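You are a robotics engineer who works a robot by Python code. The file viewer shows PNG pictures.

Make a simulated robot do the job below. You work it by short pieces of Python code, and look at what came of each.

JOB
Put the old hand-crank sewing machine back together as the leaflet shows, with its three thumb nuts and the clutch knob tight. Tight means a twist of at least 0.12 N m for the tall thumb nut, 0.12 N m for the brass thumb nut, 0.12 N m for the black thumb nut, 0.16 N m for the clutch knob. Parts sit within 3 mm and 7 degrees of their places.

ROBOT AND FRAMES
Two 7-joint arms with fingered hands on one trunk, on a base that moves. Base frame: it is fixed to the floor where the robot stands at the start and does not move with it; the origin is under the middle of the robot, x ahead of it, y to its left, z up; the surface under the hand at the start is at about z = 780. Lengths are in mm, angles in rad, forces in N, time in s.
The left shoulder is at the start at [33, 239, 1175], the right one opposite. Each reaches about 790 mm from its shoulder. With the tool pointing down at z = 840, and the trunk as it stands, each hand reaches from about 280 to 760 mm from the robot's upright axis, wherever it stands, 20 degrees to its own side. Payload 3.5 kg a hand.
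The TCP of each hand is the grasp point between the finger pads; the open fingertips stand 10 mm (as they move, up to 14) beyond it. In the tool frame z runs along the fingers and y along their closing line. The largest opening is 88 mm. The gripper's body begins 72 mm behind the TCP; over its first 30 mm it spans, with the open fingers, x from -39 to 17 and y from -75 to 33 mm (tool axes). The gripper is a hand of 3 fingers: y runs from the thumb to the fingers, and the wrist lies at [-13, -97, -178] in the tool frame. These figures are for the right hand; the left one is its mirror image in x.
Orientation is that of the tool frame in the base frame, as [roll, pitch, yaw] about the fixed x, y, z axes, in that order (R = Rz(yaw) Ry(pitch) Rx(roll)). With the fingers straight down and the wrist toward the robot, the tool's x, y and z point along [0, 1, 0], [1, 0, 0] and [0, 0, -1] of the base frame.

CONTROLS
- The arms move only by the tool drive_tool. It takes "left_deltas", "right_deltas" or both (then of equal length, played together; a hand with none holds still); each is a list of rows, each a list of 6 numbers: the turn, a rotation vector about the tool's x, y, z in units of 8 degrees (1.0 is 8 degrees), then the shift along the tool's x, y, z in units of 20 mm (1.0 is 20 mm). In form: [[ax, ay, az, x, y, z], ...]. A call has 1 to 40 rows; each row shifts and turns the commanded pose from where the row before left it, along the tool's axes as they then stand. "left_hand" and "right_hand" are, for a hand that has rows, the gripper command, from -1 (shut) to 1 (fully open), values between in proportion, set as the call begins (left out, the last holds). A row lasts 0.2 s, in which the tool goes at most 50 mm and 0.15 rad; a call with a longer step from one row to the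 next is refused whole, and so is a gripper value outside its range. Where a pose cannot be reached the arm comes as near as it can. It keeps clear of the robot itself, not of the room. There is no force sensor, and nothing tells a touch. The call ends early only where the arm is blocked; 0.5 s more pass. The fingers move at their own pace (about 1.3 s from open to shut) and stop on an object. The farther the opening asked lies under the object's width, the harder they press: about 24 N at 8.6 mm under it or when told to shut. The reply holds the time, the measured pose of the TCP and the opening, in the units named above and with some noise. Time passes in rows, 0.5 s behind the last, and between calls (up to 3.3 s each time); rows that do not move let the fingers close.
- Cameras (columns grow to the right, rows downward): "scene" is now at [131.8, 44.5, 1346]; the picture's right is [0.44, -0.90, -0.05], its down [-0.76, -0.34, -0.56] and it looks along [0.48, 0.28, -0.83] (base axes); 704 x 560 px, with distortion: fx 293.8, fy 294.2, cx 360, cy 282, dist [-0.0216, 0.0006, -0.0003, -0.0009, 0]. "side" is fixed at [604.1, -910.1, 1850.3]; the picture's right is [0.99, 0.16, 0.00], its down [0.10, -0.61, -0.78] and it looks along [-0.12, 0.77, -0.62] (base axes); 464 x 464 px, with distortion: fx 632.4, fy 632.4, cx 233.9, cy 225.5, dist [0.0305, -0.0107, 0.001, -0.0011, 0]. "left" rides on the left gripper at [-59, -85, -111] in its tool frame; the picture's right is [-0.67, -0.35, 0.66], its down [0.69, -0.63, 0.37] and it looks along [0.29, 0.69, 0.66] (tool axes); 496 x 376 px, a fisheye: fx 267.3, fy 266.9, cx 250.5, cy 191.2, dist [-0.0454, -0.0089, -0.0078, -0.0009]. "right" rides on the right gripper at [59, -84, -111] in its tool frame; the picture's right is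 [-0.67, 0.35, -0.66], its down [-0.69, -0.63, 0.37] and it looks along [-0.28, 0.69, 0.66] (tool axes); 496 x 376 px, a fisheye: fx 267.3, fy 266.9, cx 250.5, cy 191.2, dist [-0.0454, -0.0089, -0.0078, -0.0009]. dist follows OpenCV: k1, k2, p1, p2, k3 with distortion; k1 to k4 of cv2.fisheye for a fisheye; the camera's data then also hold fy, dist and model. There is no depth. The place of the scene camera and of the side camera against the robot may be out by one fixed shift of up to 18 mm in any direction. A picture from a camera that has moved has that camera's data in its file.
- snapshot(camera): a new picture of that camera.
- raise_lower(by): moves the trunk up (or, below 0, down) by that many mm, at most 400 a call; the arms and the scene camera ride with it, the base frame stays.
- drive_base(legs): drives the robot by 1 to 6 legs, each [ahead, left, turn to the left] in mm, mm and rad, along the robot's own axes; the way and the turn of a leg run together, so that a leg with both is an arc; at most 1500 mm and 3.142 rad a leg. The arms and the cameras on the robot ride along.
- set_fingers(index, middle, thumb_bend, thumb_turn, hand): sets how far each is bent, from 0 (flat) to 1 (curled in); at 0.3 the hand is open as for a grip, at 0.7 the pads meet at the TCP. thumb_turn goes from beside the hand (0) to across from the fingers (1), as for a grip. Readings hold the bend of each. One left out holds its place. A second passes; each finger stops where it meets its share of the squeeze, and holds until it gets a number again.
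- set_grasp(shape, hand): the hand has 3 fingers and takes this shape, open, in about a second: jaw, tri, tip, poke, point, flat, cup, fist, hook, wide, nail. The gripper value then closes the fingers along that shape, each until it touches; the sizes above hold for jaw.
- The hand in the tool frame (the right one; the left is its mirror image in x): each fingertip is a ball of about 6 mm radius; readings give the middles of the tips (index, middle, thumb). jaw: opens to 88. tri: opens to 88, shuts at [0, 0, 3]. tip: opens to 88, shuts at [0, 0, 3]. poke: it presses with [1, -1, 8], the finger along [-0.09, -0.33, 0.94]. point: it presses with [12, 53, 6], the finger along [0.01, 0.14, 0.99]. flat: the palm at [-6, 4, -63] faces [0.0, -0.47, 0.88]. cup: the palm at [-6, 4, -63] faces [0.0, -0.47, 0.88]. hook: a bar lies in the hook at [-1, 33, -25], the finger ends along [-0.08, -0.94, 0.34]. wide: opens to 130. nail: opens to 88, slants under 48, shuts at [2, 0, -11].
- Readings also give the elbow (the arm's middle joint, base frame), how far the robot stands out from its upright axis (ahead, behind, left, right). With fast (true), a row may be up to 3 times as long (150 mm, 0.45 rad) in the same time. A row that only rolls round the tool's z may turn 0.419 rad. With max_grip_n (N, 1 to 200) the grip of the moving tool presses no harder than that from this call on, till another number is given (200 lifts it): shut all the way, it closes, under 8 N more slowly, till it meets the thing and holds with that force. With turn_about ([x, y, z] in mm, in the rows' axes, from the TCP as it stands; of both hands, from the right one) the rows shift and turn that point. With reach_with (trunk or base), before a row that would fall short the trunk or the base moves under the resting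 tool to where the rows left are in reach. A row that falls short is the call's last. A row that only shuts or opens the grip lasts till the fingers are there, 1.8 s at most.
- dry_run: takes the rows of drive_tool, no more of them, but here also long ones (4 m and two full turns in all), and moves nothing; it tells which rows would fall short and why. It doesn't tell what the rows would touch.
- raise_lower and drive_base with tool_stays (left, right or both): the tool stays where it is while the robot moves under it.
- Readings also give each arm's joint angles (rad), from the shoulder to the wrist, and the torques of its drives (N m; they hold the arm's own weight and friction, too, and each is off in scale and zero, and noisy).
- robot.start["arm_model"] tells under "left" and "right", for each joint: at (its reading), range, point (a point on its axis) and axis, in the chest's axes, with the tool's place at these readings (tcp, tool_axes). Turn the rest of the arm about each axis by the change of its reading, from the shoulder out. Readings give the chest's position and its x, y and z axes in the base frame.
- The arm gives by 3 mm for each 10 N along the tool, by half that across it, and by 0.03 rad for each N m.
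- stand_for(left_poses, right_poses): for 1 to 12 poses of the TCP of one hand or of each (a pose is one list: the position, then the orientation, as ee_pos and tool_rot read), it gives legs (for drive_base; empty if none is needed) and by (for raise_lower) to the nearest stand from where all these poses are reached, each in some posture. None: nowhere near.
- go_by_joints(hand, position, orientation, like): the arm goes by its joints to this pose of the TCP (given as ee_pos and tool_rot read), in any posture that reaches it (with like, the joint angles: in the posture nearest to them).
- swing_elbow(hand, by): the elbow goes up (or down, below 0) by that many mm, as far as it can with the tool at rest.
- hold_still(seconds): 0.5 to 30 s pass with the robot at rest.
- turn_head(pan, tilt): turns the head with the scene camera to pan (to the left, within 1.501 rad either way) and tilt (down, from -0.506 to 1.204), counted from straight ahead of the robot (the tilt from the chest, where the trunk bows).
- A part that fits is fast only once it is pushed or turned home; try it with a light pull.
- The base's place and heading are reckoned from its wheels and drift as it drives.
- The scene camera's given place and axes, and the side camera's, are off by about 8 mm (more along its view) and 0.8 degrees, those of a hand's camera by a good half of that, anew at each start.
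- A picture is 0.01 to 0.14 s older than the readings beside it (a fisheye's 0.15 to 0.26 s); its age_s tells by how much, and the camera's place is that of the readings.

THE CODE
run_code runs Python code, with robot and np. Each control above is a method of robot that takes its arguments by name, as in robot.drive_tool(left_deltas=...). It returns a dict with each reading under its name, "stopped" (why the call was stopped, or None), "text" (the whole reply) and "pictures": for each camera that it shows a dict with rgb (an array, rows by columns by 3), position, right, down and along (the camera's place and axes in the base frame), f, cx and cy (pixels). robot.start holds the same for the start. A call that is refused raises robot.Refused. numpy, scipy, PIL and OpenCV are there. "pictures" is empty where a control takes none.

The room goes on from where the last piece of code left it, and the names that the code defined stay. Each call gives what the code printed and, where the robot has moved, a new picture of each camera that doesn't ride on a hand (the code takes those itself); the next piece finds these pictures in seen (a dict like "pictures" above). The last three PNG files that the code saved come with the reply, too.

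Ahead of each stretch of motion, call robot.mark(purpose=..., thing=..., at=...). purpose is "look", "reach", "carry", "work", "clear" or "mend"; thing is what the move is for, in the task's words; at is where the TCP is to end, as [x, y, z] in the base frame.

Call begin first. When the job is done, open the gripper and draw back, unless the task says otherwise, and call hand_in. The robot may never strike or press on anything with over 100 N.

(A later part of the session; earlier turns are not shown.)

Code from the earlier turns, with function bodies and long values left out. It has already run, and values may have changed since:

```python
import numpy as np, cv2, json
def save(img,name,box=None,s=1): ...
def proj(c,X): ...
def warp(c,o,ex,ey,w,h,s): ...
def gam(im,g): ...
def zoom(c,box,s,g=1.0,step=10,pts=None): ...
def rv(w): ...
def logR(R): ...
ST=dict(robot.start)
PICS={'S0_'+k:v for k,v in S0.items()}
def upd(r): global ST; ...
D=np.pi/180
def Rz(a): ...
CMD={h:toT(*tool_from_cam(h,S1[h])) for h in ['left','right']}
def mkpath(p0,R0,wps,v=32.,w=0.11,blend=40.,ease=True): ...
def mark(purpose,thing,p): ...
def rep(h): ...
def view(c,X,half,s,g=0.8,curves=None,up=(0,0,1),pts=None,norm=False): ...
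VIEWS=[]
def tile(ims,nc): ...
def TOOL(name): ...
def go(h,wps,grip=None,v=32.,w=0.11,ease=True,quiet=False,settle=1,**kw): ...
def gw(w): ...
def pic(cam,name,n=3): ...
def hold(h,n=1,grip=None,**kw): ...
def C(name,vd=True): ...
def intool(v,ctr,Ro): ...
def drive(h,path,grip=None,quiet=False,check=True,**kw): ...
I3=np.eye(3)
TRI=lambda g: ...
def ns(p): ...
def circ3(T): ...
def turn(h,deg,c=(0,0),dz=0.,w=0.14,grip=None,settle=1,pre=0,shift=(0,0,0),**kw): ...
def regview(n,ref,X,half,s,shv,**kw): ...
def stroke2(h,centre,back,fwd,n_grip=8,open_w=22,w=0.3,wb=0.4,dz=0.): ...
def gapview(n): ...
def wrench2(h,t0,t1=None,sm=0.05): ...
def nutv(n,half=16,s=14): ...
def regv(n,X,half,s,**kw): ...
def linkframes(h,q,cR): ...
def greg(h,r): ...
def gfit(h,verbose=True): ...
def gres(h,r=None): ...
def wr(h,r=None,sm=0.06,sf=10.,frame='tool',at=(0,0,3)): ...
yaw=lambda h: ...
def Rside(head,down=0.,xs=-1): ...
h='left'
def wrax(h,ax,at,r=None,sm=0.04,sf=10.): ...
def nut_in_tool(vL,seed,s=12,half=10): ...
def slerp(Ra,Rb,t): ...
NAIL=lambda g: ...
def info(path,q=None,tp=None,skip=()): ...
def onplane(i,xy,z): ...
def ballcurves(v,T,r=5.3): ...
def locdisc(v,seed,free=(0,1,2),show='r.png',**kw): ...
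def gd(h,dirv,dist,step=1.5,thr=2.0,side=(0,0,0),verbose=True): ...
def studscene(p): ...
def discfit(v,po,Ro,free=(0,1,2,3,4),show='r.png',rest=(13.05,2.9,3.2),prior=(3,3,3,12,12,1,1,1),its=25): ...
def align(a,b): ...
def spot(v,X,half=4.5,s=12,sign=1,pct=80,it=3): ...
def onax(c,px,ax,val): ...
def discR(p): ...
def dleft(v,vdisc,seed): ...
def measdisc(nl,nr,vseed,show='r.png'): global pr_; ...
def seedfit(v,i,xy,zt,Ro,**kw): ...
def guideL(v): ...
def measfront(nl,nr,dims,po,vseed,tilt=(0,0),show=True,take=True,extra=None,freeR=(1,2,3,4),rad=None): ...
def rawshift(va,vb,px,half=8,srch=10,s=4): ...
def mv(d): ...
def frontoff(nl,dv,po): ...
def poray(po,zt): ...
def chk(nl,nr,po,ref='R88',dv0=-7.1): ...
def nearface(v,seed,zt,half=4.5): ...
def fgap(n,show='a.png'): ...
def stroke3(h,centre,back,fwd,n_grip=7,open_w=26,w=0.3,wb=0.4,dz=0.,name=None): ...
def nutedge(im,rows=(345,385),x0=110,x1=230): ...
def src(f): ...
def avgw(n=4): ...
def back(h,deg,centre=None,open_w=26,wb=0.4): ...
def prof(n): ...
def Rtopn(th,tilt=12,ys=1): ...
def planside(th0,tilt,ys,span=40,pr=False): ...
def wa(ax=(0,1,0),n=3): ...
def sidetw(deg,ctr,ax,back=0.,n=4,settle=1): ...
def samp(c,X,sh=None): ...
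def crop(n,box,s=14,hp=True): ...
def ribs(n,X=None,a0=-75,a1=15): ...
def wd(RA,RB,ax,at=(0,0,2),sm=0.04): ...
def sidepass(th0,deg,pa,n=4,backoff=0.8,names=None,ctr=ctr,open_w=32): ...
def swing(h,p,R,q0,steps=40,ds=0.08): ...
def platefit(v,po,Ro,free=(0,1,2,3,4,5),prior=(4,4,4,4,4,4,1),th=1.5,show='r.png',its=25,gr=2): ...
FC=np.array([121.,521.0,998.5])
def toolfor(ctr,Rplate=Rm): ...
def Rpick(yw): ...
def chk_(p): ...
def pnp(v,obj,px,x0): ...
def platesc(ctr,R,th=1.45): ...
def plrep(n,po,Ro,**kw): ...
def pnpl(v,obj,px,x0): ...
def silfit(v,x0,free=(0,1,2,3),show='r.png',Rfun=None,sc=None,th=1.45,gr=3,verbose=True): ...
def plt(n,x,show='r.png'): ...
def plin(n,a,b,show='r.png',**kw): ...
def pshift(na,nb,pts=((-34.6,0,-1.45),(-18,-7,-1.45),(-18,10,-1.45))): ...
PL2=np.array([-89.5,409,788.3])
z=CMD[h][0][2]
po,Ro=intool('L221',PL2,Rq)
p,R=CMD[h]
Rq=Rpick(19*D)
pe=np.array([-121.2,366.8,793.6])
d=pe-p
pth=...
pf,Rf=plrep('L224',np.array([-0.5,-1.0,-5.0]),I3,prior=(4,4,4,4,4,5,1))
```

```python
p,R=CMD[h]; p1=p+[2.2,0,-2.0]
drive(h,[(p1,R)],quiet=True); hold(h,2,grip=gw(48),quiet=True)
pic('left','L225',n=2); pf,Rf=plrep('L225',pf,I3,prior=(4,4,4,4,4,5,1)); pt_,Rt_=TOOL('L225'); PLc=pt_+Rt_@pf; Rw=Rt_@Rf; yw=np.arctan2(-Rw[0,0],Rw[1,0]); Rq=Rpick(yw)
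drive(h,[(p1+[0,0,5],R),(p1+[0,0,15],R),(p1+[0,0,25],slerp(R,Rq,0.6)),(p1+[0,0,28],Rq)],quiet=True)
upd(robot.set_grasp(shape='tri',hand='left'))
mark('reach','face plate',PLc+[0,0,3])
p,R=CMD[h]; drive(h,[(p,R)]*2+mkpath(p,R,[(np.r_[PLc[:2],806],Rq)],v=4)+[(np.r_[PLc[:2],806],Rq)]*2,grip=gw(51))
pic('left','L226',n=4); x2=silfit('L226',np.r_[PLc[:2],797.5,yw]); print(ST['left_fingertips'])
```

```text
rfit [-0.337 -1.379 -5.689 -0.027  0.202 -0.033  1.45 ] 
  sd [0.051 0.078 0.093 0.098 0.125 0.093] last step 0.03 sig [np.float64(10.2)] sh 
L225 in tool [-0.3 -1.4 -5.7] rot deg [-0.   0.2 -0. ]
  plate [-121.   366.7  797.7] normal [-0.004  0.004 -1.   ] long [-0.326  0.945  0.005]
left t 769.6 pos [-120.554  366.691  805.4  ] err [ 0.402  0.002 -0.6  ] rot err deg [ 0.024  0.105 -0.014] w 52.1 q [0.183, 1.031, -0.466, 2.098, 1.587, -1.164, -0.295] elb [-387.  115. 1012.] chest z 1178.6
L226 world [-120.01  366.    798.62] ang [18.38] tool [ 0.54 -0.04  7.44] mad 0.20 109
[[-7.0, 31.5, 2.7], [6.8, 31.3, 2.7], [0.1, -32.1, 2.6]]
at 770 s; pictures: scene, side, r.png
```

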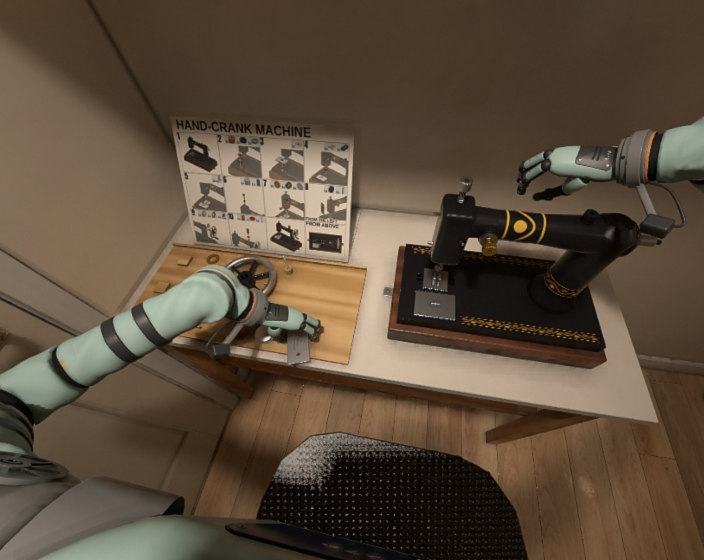

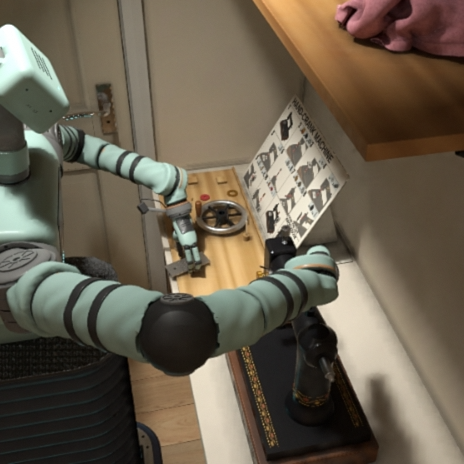

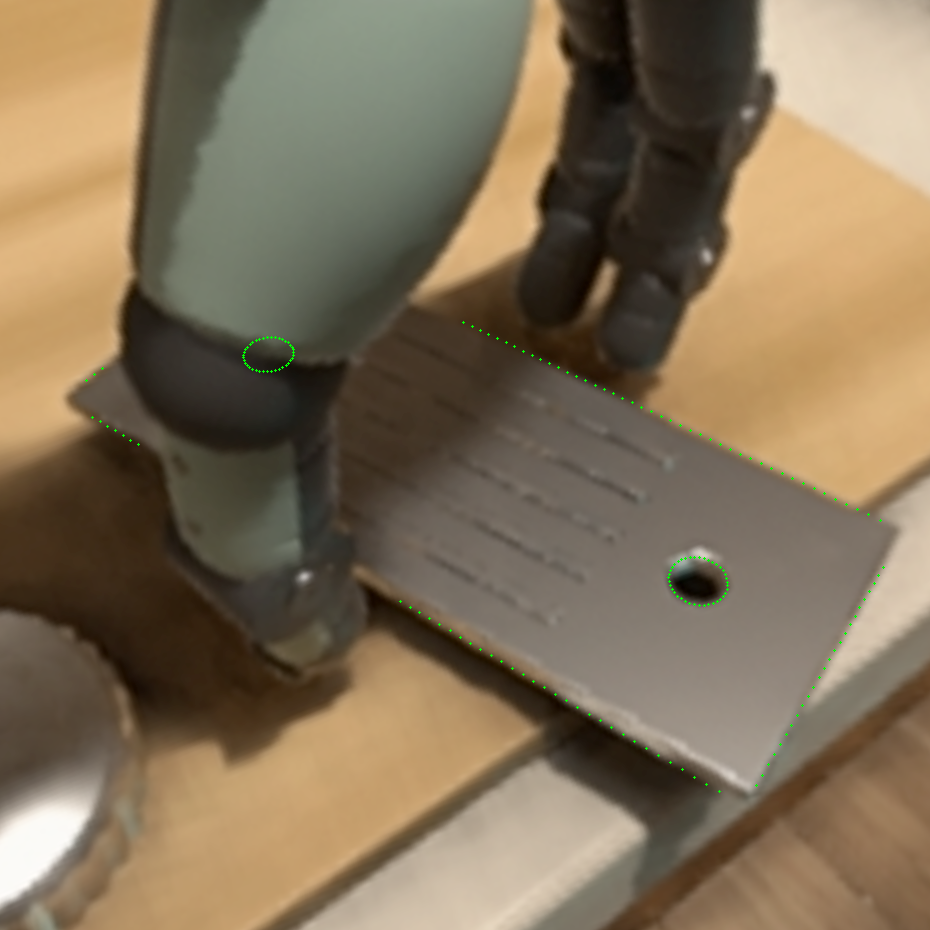

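```python
p,R=CMD[h]; go(h,[(p+R@np.array([0.3,0.2,4.6]),R@Rz(0.5*D))],v=2.3,settle=2)
pic('left','L227',n=4); x3=silfit('L227',x2); zt=intool('L227',x3[:3],I3)[0][2]
if 1.7<zt<3.5:
    hold(h,3,grip=gw(37.5),max_grip_n=200,quiet=True); print(ST['left_fingertips'],ST['left_width'],wr(h,frame='table'))
    pic('left','L228',n=4); pf,Rf=plt('L228',np.r_[x3,0,0])
    if abs(logR(Rf)[0])<3*D:
        hold(h,3,grip=gw(33.8),quiet=True); print(ST['left_fingertips'],ST['left_width'],wr(h,frame='table'))
        pic('left','L229',n=4); plin('L229',pf,Rf); pshift('L228','L229')
```

```text
left t 771.4 pos [-120.812  367.428  802.2  ] err [0.053 0.39  0.8  ] rot err deg [-0.029  0.087 -0.029] w 52.1 q [0.188, 1.023, -0.473, 2.079, 1.592, -1.164, -0.318] elb [-388.  114. 1008.] chest z 1178.6
L227 world [-121.56  364.88  797.43] ang [18.62] tool [-1.19 -0.44  3.56] mad 0.21 109
at 771 s; pictures: scene, side, r.png
```

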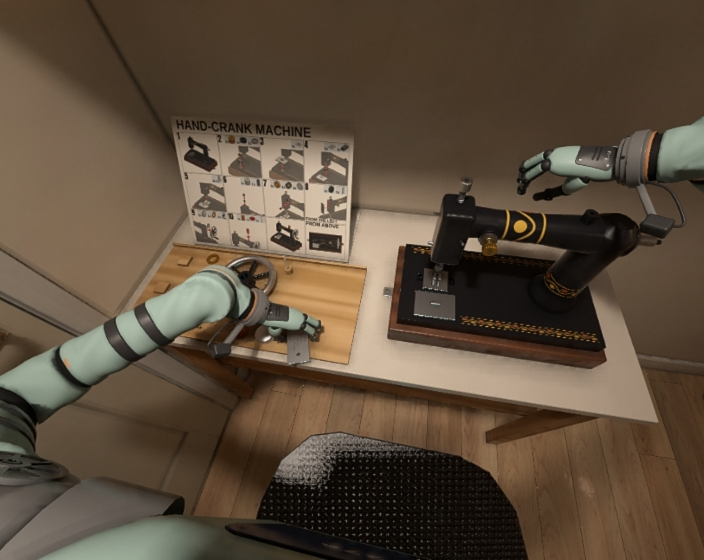

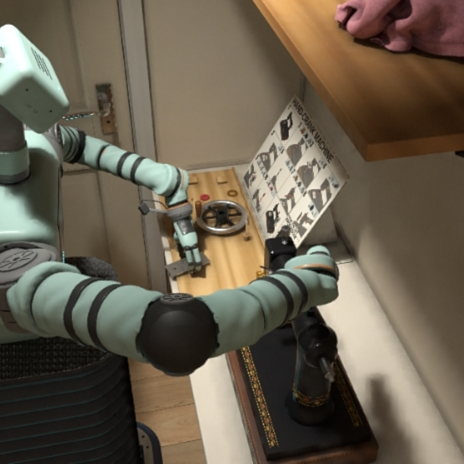

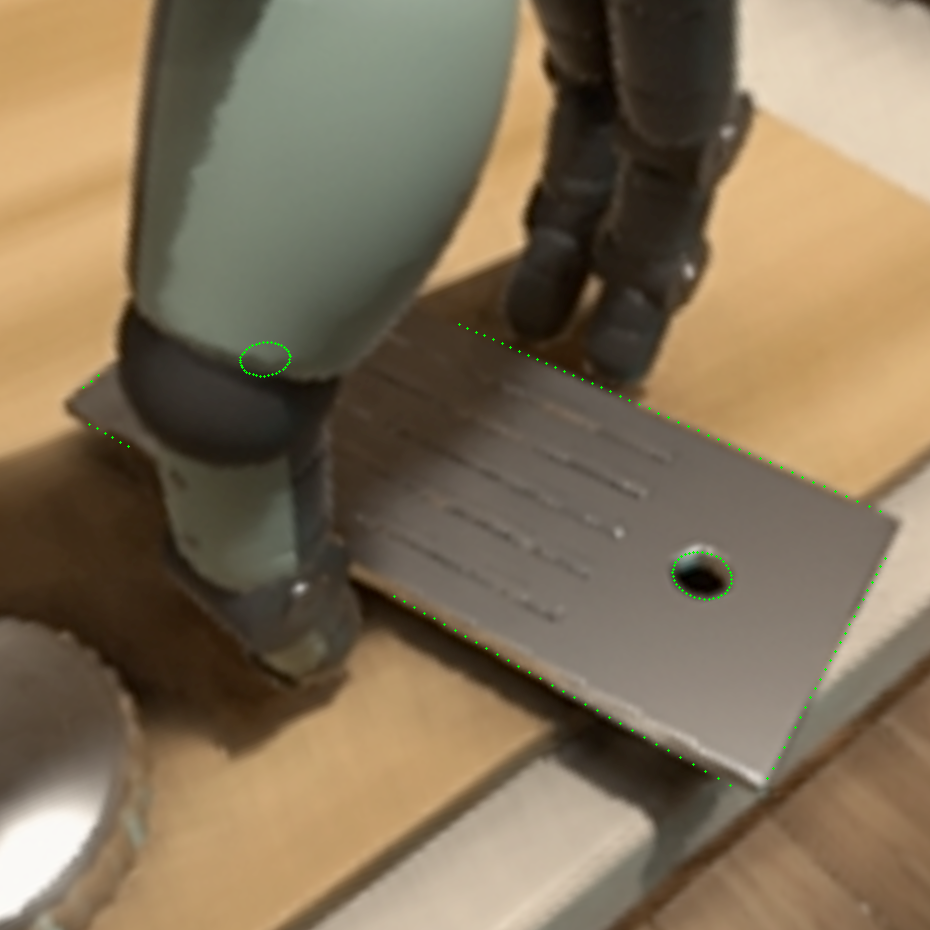

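```python
p,R=CMD[h]; go(h,[(p+R@np.array([-0.7,0,1.0]),R)],v=2.3,settle=1,ease=False)
pic('left','L227',n=4); x3=silfit('L227',x3); zt=intool('L227',x3[:3],I3)[0][2]
if 1.6<zt<3.3:
    hold(h,3,grip=gw(37.5),max_grip_n=200,quiet=True); print(ST['left_fingertips'],ST['left_width'],wr(h,frame='table'))
    pic('left','L228',n=4); pf,Rf=plt('L228',np.r_[x3,0,0])
    if abs(logR(Rf)[0])<3*D:
        hold(h,3,grip=gw(33.8),quiet=True); print(ST['left_fingertips'],ST['left_width'],wr(h,frame='table'))
        pic('left','L229',n=4); plin('L229',pf,Rf); pshift('L228','L229')
```

```text
left t 772.1 pos [-121.396  365.297  800.   ] err [-0.753 -1.077 -0.4  ] rot err deg [-0.029  0.087 -0.029] w 52.1 q [0.185, 1.023, -0.475, 2.08, 1.587, -1.162, -0.318] elb [-386.  114. 1006.] chest z 1178.6
L227 world [-121.06  367.02  797.46] ang [18.66] tool [ 0.16 -0.09  2.96] mad 0.21 109
[[-6.3, 26.5, 3.0], [8.3, 25.1, 3.3], [0.1, -27.1, 3.2]] 39.9 (array([-0.5, -0.3,  0.7]), array([ 0.005, -0.001,  0.046]), 0.059)
L228 in tool [ 0.07 -0.99  1.86] [ 0.6 -0.4  1.6]
[[-7.2, 25.8, 4.2], [8.3, 25.1, 3.3], [0.7, -26.4, 2.4]] 37.8 (array([ 0.4,  0. , -0.6]), array([ 0.007, -0.002, -0.004]), 0.059)
L229 in tool [ 0.18 -0.93  1.94] [ 0.4 -0.2  1.5]
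L228 L229 [(np.float64(-0.125), np.float64(0.25), 0.99), (np.float64(0.0), np.float64(0.0), 0.94), (np.float64(-1.5), np.float64(1.375), 0.85)]
at 775 s; pictures: scene, side, r.png
```

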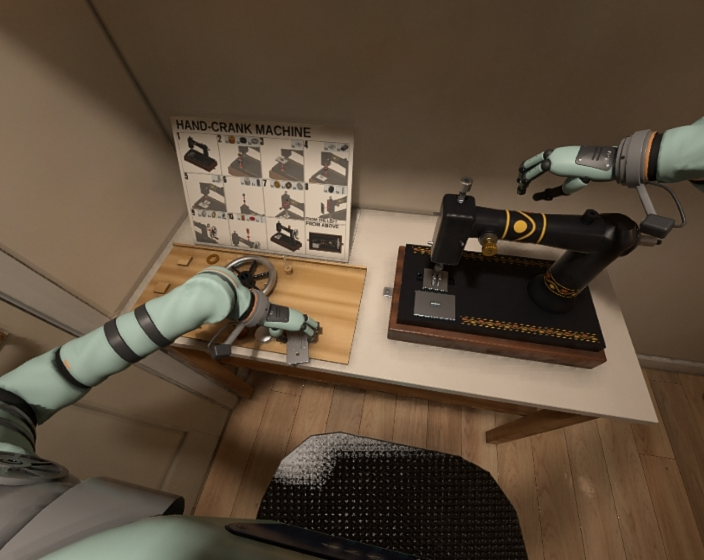

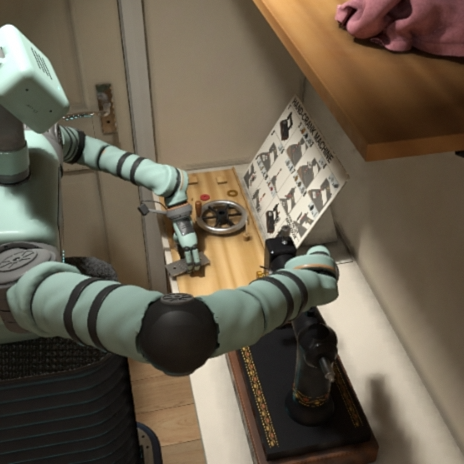

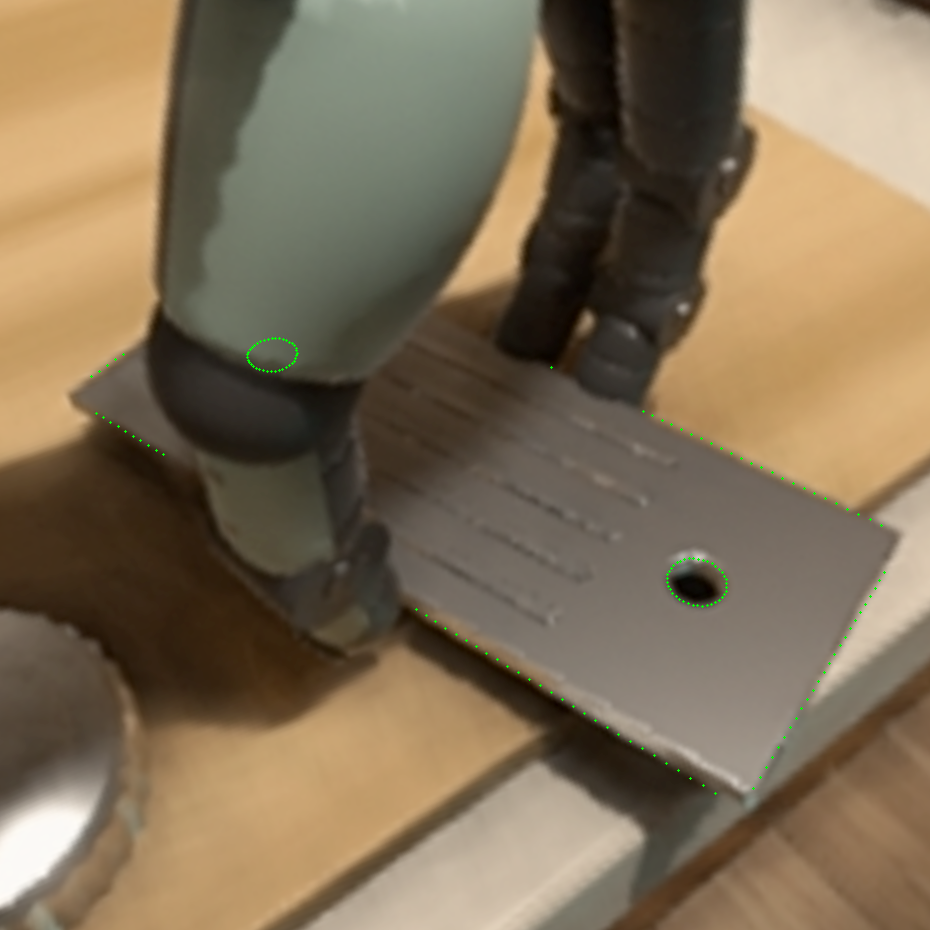

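```python
pf,Rf=np.array([0.2,-0.6,2.5]),rv(np.array([0.2,0.2,1.0])*D)
pm_,Rm_=toolfor(FC-[40,0,0]); p,R=CMD[h]
pb=mkpath(p,R,[(p+[0,0,18],R,5),(np.array([-75,430,885]),slerp(R,Rm_,0.45)),(pm_-[28,0,0],Rm_),(pm_,Rm_,8)],v=11,w=0.042)
info(pb,tp=TRI(52),skip=('tray',)); print(len(pb))
mark('carry','face plate',FC)
drive(h,pb[:12]); pic('left','L230',n=3); print(ST['left_fingertips'],ST['left_width']); pshift('L229','L230')
def rawc(ns,box=(190,130,350,310),s=2.3,name='a.png',nc=3): 
    ims=[]
    for n in ns:
        im=zoom(PICS[n],box,s,g=0.7,step=0); pt_,Rt_=TOOL(n); q=np.array([[a*52*1,b*21.65,-1.45] for a in(-1,1) for b in(-1,1)]+[[-34.55,0,-1.45]]); uv=proj(C(n),(q@Rf.T+pf)@Rt_.T+pt_)
        for u_ in uv: cv2.drawMarker(im,(int(round((u_[0]-box[0])*s)),int(round((u_[1]-box[1])*s))),(255,0,255),0,7,1)
        ims.append(im)
    save(tile(ims,nc),name)
rawc(['L229','L230'],s=3.4)
```

```text
56 ok True [ 0.8   0.89 -1.04  1.86  1.83  0.2   0.71] mg 0.42 (row 3, q4) min|q6| 0.07 elb [-331.  262. 1037.]
clear: [('table', (9.5, 'index', 0)), ('head', (33.7, 'middle', 55)), ('pinhi', (39.6, 'index', 55)), ('pinlo', (41.6, 'middle', 55))] | IK fail [] q end [ 0.796  0.891 -1.036  1.855  1.826  0.199  0.705] mg 0.42
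56
left t 777.6 pos [-103.647  388.766  842.7  ] err [1.104 0.24  1.112] rot err deg [ 0.155 -0.087 -0.141] w 37.8 q [0.248, 1.019, -0.41, 2.002, 1.859, -1.155, -0.227] elb [-389.  135. 1011.] chest z 1179.1
[[-6.1, 24.7, 4.1], [7.3, 26.1, 2.1], [0.7, -26.4, 2.4]] 37.8
L229 L230 [(np.float64(5.0), np.float64(5.0), 0.27), (np.float64(-5.0), np.float64(4.875), 0.73), (np.float64(-0.625), np.float64(0.0), 0.52)]
at 778 s; pictures: scene, side, a.png
```

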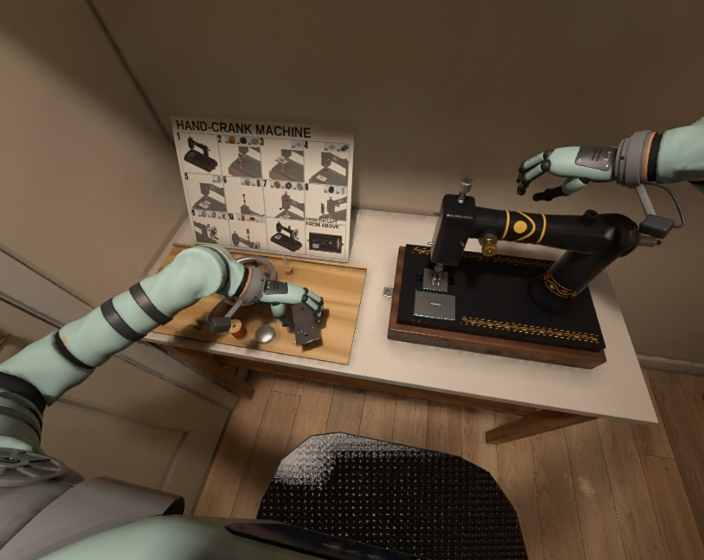

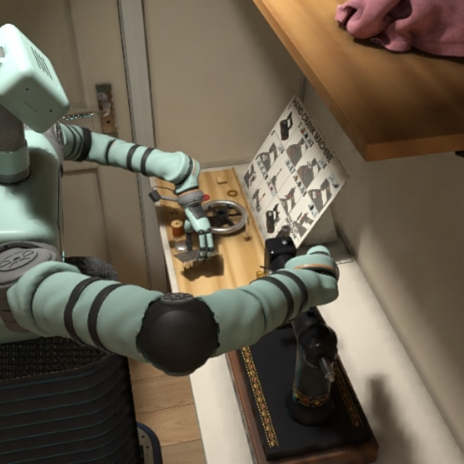

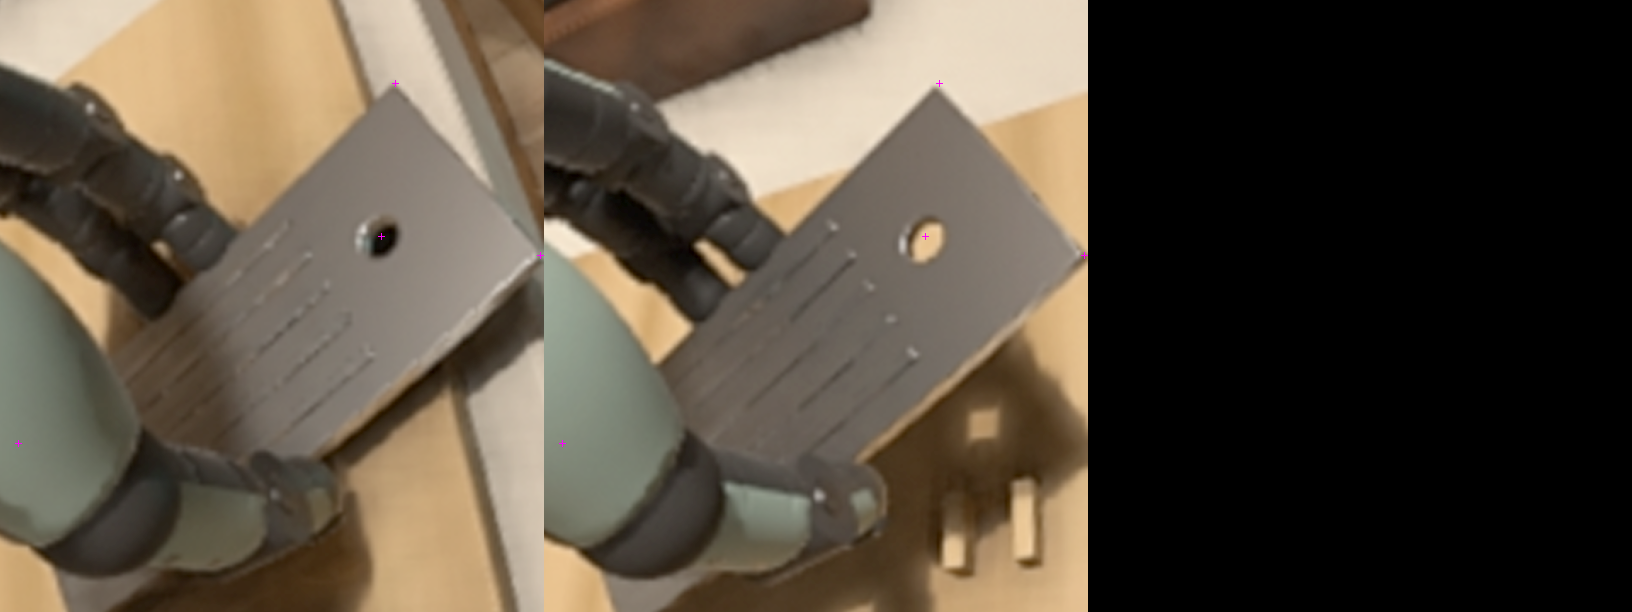

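```python
for i,q,e in swing(h,*CMD[h],np.array(ST['left_joint angles']))[::2]:
    if 915<e[2]<990: print(e.round(),end=' '); info(pb[12:],q=q,tp=None)
upd(robot.swing_elbow(hand='left',by=-75)); rep(h)
pic('left','L231',n=3); rawc(['L229','L230','L231'],s=2.4); info(pb[12:],tp=TRI(52),skip=('tray',))
```

```text
[-307.  109.  927.] 44 ok True [ 0.32  0.07 -0.09  1.83  1.45 -0.96  0.92] mg 0.47 (row 43, q2) min|q6| 0.96 elb [-153.  160.  888.]
[-326.  112.  942.] 44 ok True [ 0.34  0.18 -0.17  1.83  1.46 -0.83  0.94] mg 0.55 (row 0, q4) min|q6| 0.83 elb [-182.  165.  893.]
[-344.  116.  958.] 44 ok True [ 0.36  0.29 -0.27  1.83  1.46 -0.7   0.96] mg 0.55 (row 0, q4) min|q6| 0.70 elb [-211.  174.  902.]
[-360.  121.  975.] 44 ok True [ 0.4   0.41 -0.37  1.83  1.45 -0.55  0.99] mg 0.55 (row 0, q4) min|q6| 0.55 elb [-241.  185.  916.]
left t 778.5 pos [-103.272  388.626  842.5  ] err [1.479 0.1   0.912] rot err deg [ 0.128 -0.162 -0.186] w 37.7 q [0.145, 0.649, -0.091, 1.991, 1.824, -1.648, -0.108] elb [-318.  107.  937.] chest z 1179.5
44 ok True [ 0.33  0.13 -0.13  1.83  1.46 -0.89  0.92] mg 0.53 (row 43, q2) min|q6| 0.89 elb [-169.  162.  891.]
clear: [('head', (33.7, 'middle', 43)), ('pinhi', (39.6, 'index', 43)), ('pinlo', (41.6, 'middle', 43)), ('table', (49.7, 'thumb', 0))] | IK fail [] q end [ 0.331  0.131 -0.133  1.828  1.458 -0.892  0.924] mg 0.53
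at 779 s; pictures: scene, side, a.png
```

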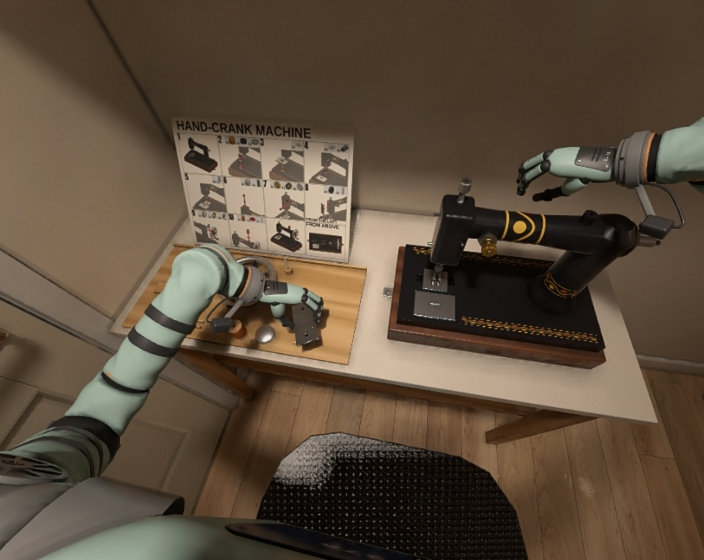

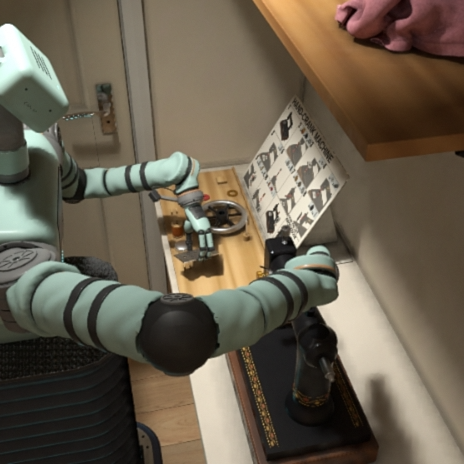

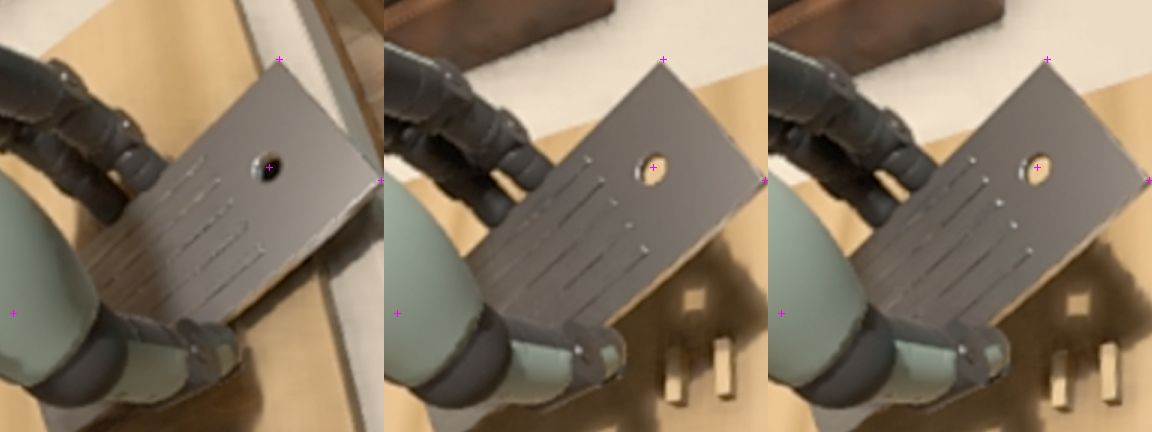

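```python
drive(h,pb[12:30]); pic('left','L232',n=2); print(ST['left_fingertips'],ST['left_width'])
a,b=plin('L232',pf,Rf)
rawc(['L231','L232'],s=3)
if ST['left_width']>36.5 and np.linalg.norm(logR(b@Rf.T))<5*D and np.linalg.norm(a-pf)<3:
    drive(h,pb[30:]+[pb[-1]]); pic('left','L233',n=5); print(ST['left_fingertips'],ST['left_width']); rawc(['L231','L232','L233'],s=2.4)
    save(view('L233',FC-[20,0,0],(62,75),6.5,g=0.7),'b.png'); iv=len(VIEWS)-1
```

```text
left t 782.5 pos [-54.369 444.855 902.7  ] err [-0.291 -0.415 -1.252] rot err deg [-0.095  0.024 -0.226] w 37.7 q [0.25, 0.543, -0.049, 1.801, 2.012, -1.424, 0.243] elb [-293.  142.  922.] chest z 1179.0
[[-6.1, 24.7, 4.1], [7.7, 26.1, 3.7], [0.7, -26.4, 2.4]] 37.7
L232 in tool [ 0.54 -3.15  0.26] [ 3.1 -3.6  2.2]
at 782 s; pictures: scene, side, r.png, a.png
```

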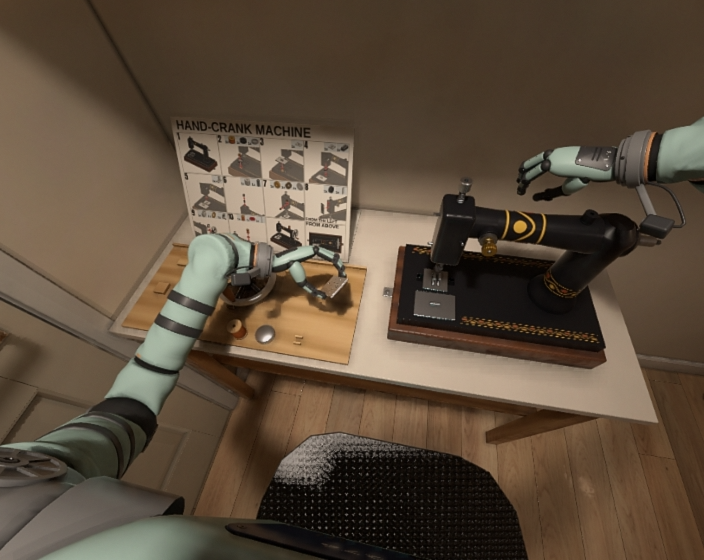

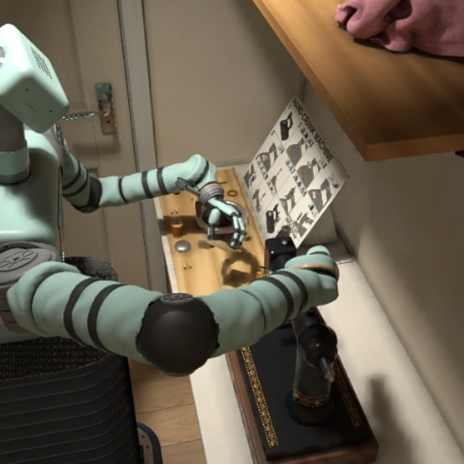

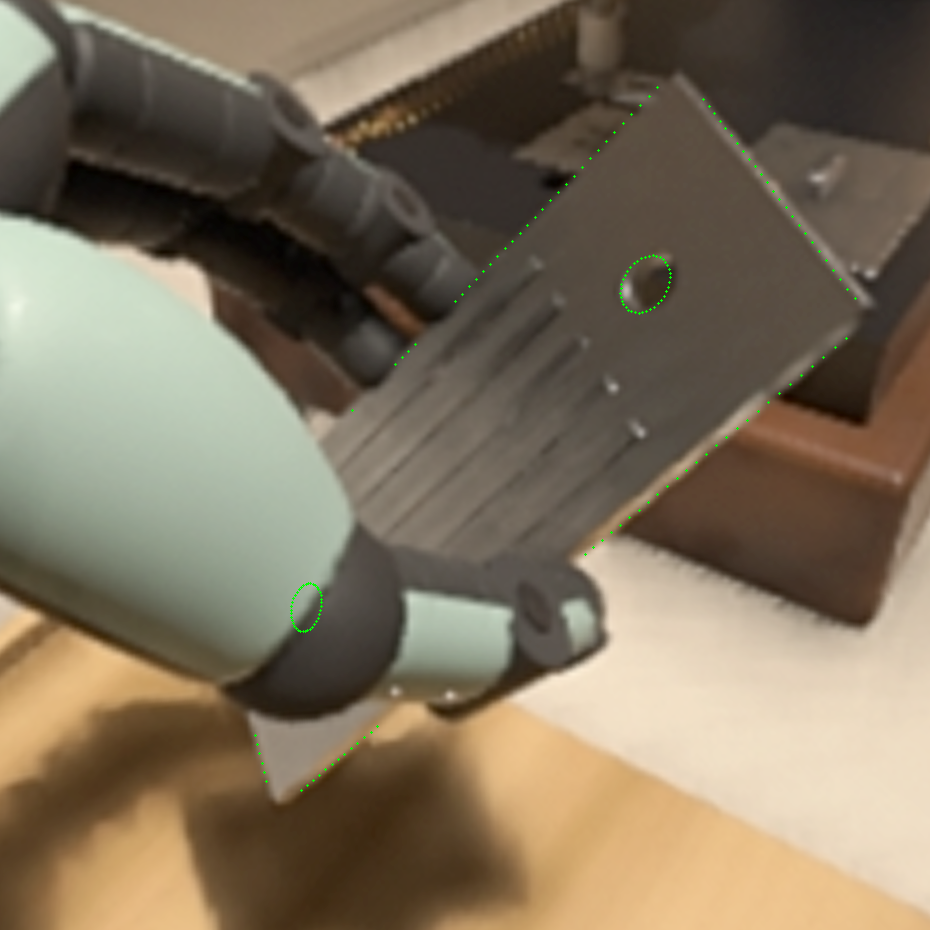

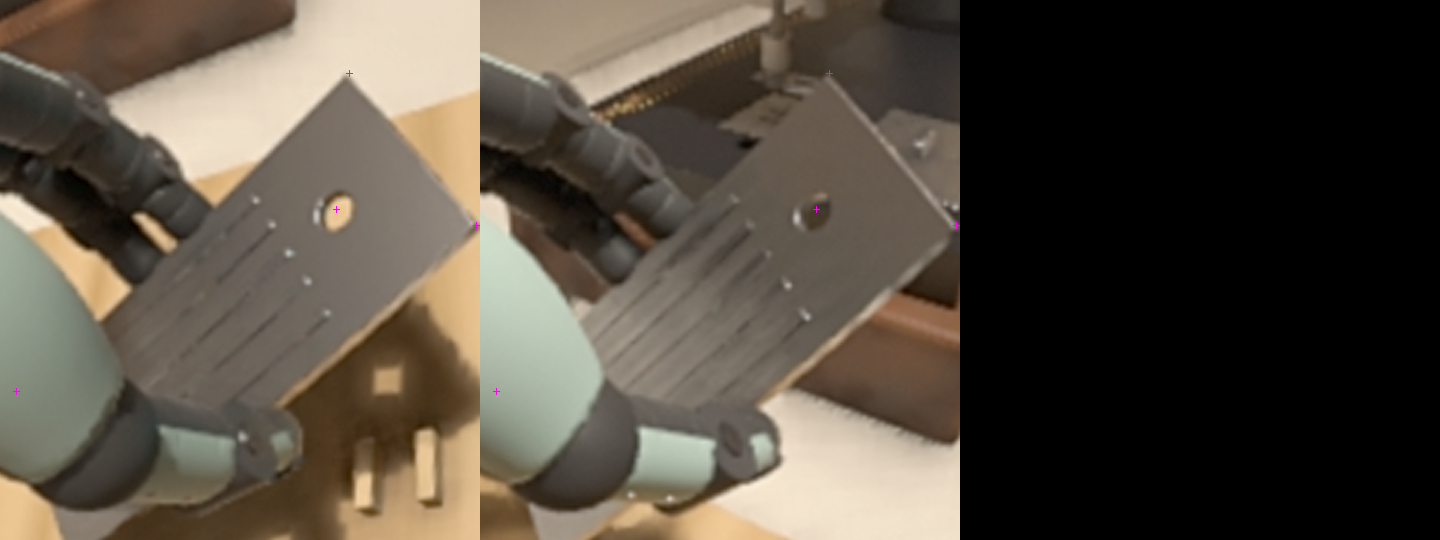

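```python
drive(h,pb[30:]+[pb[-1]]); pic('left','L233',n=6); print(ST['left_fingertips'],ST['left_width']); rawc(['L231','L232','L233'],s=2.4)
save(view('L233',FC-[20,0,0],(62,75),6.5,g=0.7),'b.png'); iv=len(VIEWS)-1
```

```text
left t 788.7 pos [ 78.04  520.238 998.   ] err [-0.457 -1.357 -0.681] rot err deg [0.108 0.044 0.017] w 38.3 q [0.344, 0.239, -0.22, 1.847, 1.452, -0.77, 0.955] elb [-196.  167.  896.] chest z 1178.3
[[-6.6, 24.6, 3.0], [7.6, 25.1, 2.6], [-0.1, -27.8, 2.7]] 38.3
at 789 s; pictures: scene, side, a.png, b.png
```

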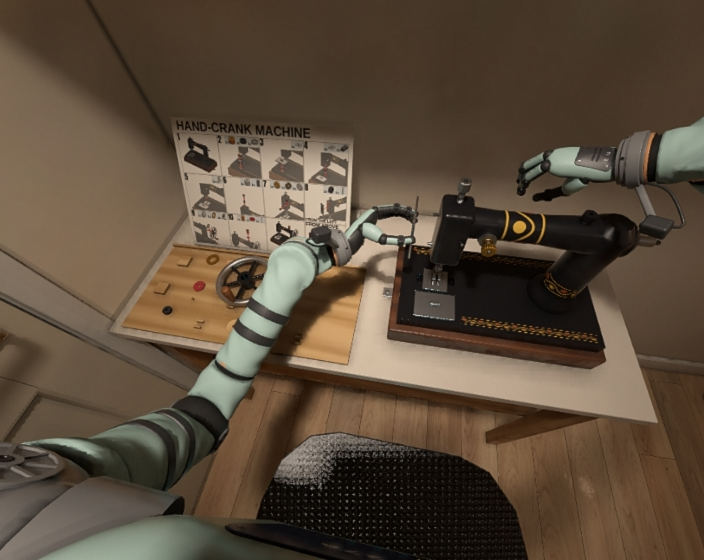

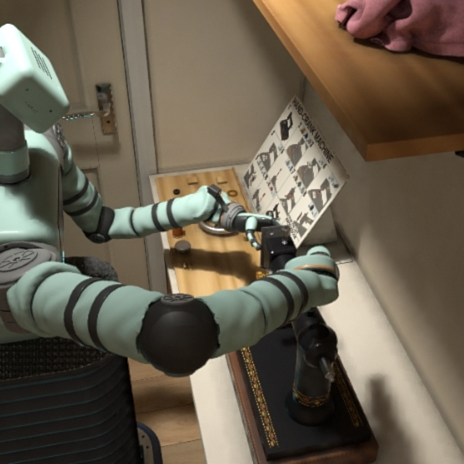

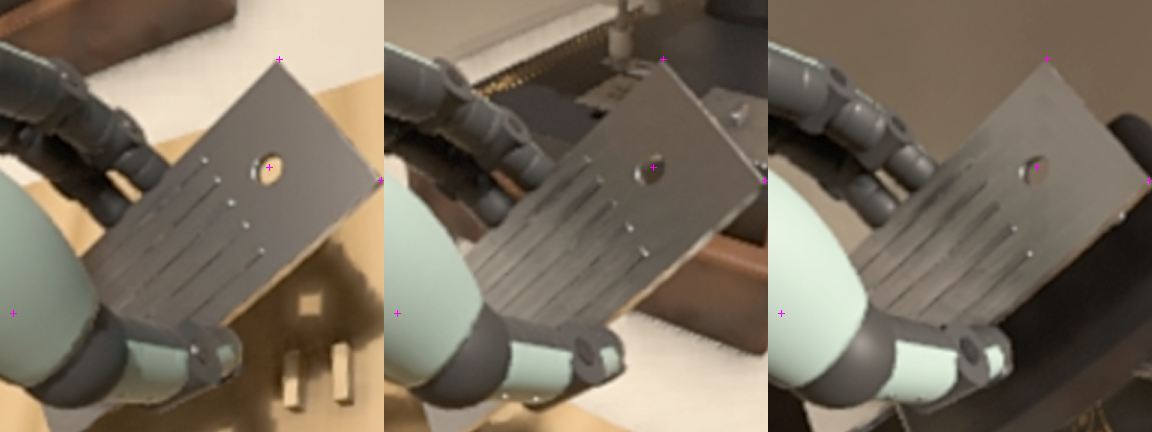

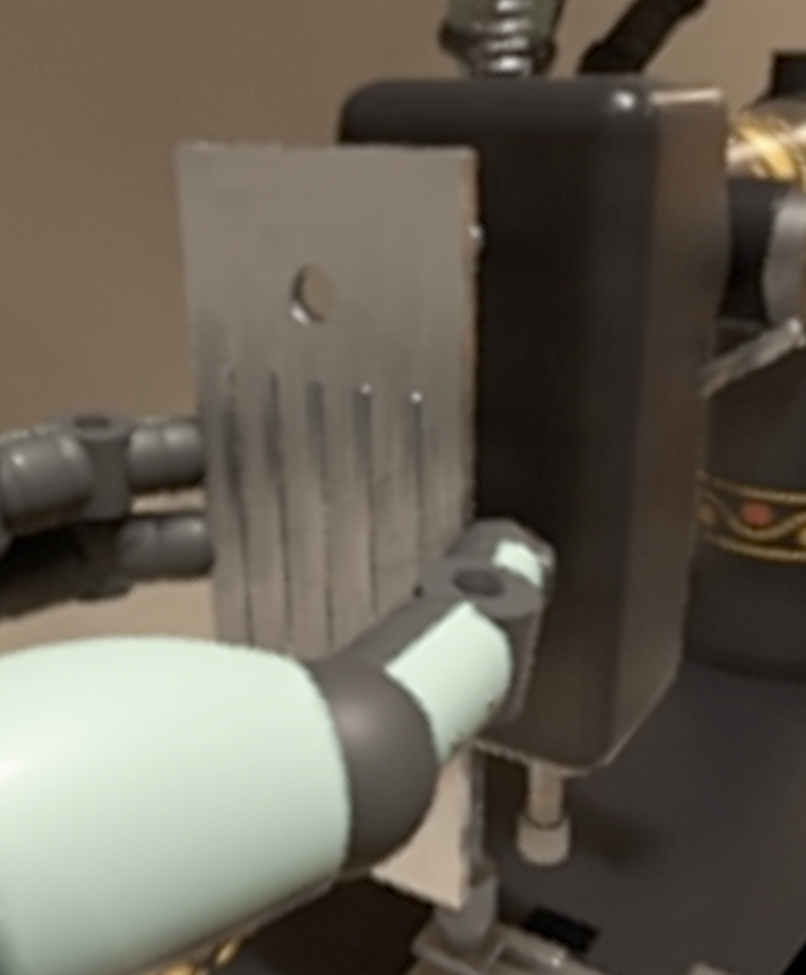

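```python
save(view('L233',FC+[-40,0,38],(32,24),17,g=0.7),'a.png'); iv=len(VIEWS)-1
ims=[]; IV={}
for n in ['L219','L187','L112','L120','L142','L124']:
    ims.append(view(n,[113,521,1033.3],(13,10),14,g=0.7,pts=[[109.5,521.4,1033.3],[121,521.4,1033.3]])); IV[n,0]=len(VIEWS)-1
    ims.append(view(n,[115,521,963.8],(13,10),14,g=0.7,pts=[[113,520.6,963.8],[121,520.6,963.8]])); IV[n,1]=len(VIEWS)-1
save(tile(ims[0:6:2]+ims[1:6:2]+ims[6::2]+ims[7::2],3),'b.png')
```

```text
at 789 s; pictures: a.png, b.png
```

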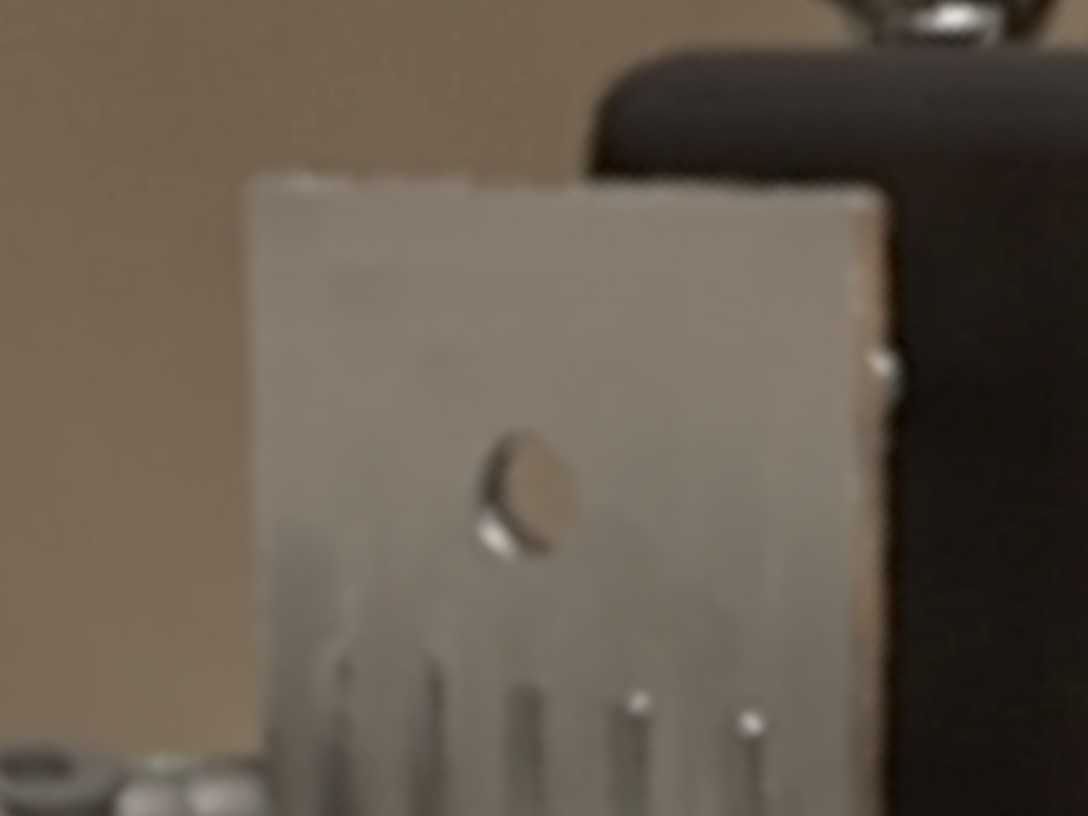

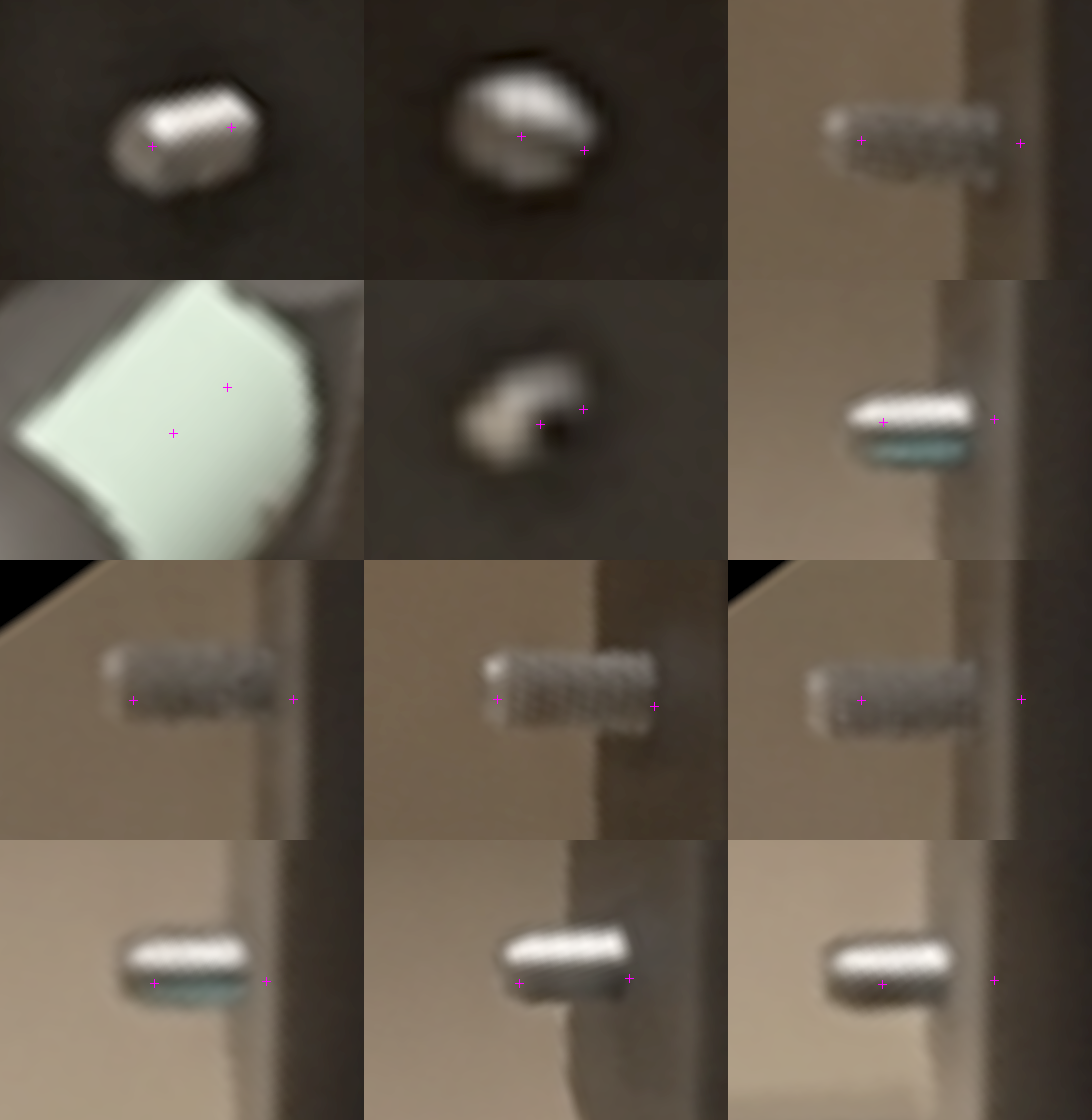

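```python
def regshift(ref,n,pts,half=7,s=8,mask=None):
    """shift d of the camera of picture n (table frame) so that the patches round pts match those of ref"""
    ca,cb=C(ref),C(n); obs=[]
    for X,hf in pts:
        X=np.array(X,float); a=X-ca['position']; a/=np.linalg.norm(a); ex=np.cross(a,[0,0,1.]); ex/=np.linalg.norm(ex); ey=np.cross(a,ex); hx,hy=hf
        A=gam(warp(ca,X-ex*hx-ey*hy,ex,ey,2*hx,2*hy,s),0.6).astype(np.float32).mean(2); B=gam(warp(cb,X-ex*(hx+4)-ey*(hy+4),ex,ey,2*hx+8,2*hy+8,s),0.6).astype(np.float32).mean(2)
        r=cv2.matchTemplate(B,A,cv2.TM_CCOEFF_NORMED); y,x=np.unravel_index(r.argmax(),r.shape); Y=X+ex*(x/s-4)+ey*(y/s-4); obs.append((X,proj(cb,Y)[0],r.max())); print('  ',X,(round(x/s-4,2),round(y/s-4,2)),round(float(r.max()),2))
    return obs
HP=[([123,499,1055],(8,7)),([144,530,1066],(9,8)),([158.5,485,1014],(9,8)),([123,544,1056],(5,5)),([124,497,942],(9,7)),([150,512,915],(8,12)),([196,480,1030],(9,12))]
obs=regshift('L219','L233',HP)
pic('scene','S23',n=8); c=C('S23'); print(c['position'])
im=view('S23',[100,521,1000],(45,60),9,g=0.7,pts=[[107.3,521.4,1033.3],[119.2,521.4,1033.3],[110.8,521,963.8]]); save(im,'a.png'); ivs=len(VIEWS)-1
print(TOOL('L219')[0],TOOL('L233')[0])
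```

```text
[ 123.  499. 1055.] (np.float64(0.38), np.float64(-0.88)) 0.99
   [ 144.  530. 1066.] (np.float64(0.38), np.float64(-1.12)) 0.93
   [ 158.5  485.  1014. ] (np.float64(0.62), np.float64(-0.75)) 0.95
   [ 123.  544. 1056.] (np.float64(-0.12), np.float64(-0.88)) 1.0
   [124. 497. 942.] (np.float64(0.12), np.float64(0.12)) 0.98
   [150. 512. 915.] (np.float64(0.12), np.float64(0.12)) 0.98
   [ 196.  480. 1030.] (np.float64(0.62), np.float64(-0.75)) 0.96
[  68.61   156.992 1366.729]
[ 78.857 522.387 999.007] [ 77.674 521.488 998.178]
at 789 s; pictures: a.png
```

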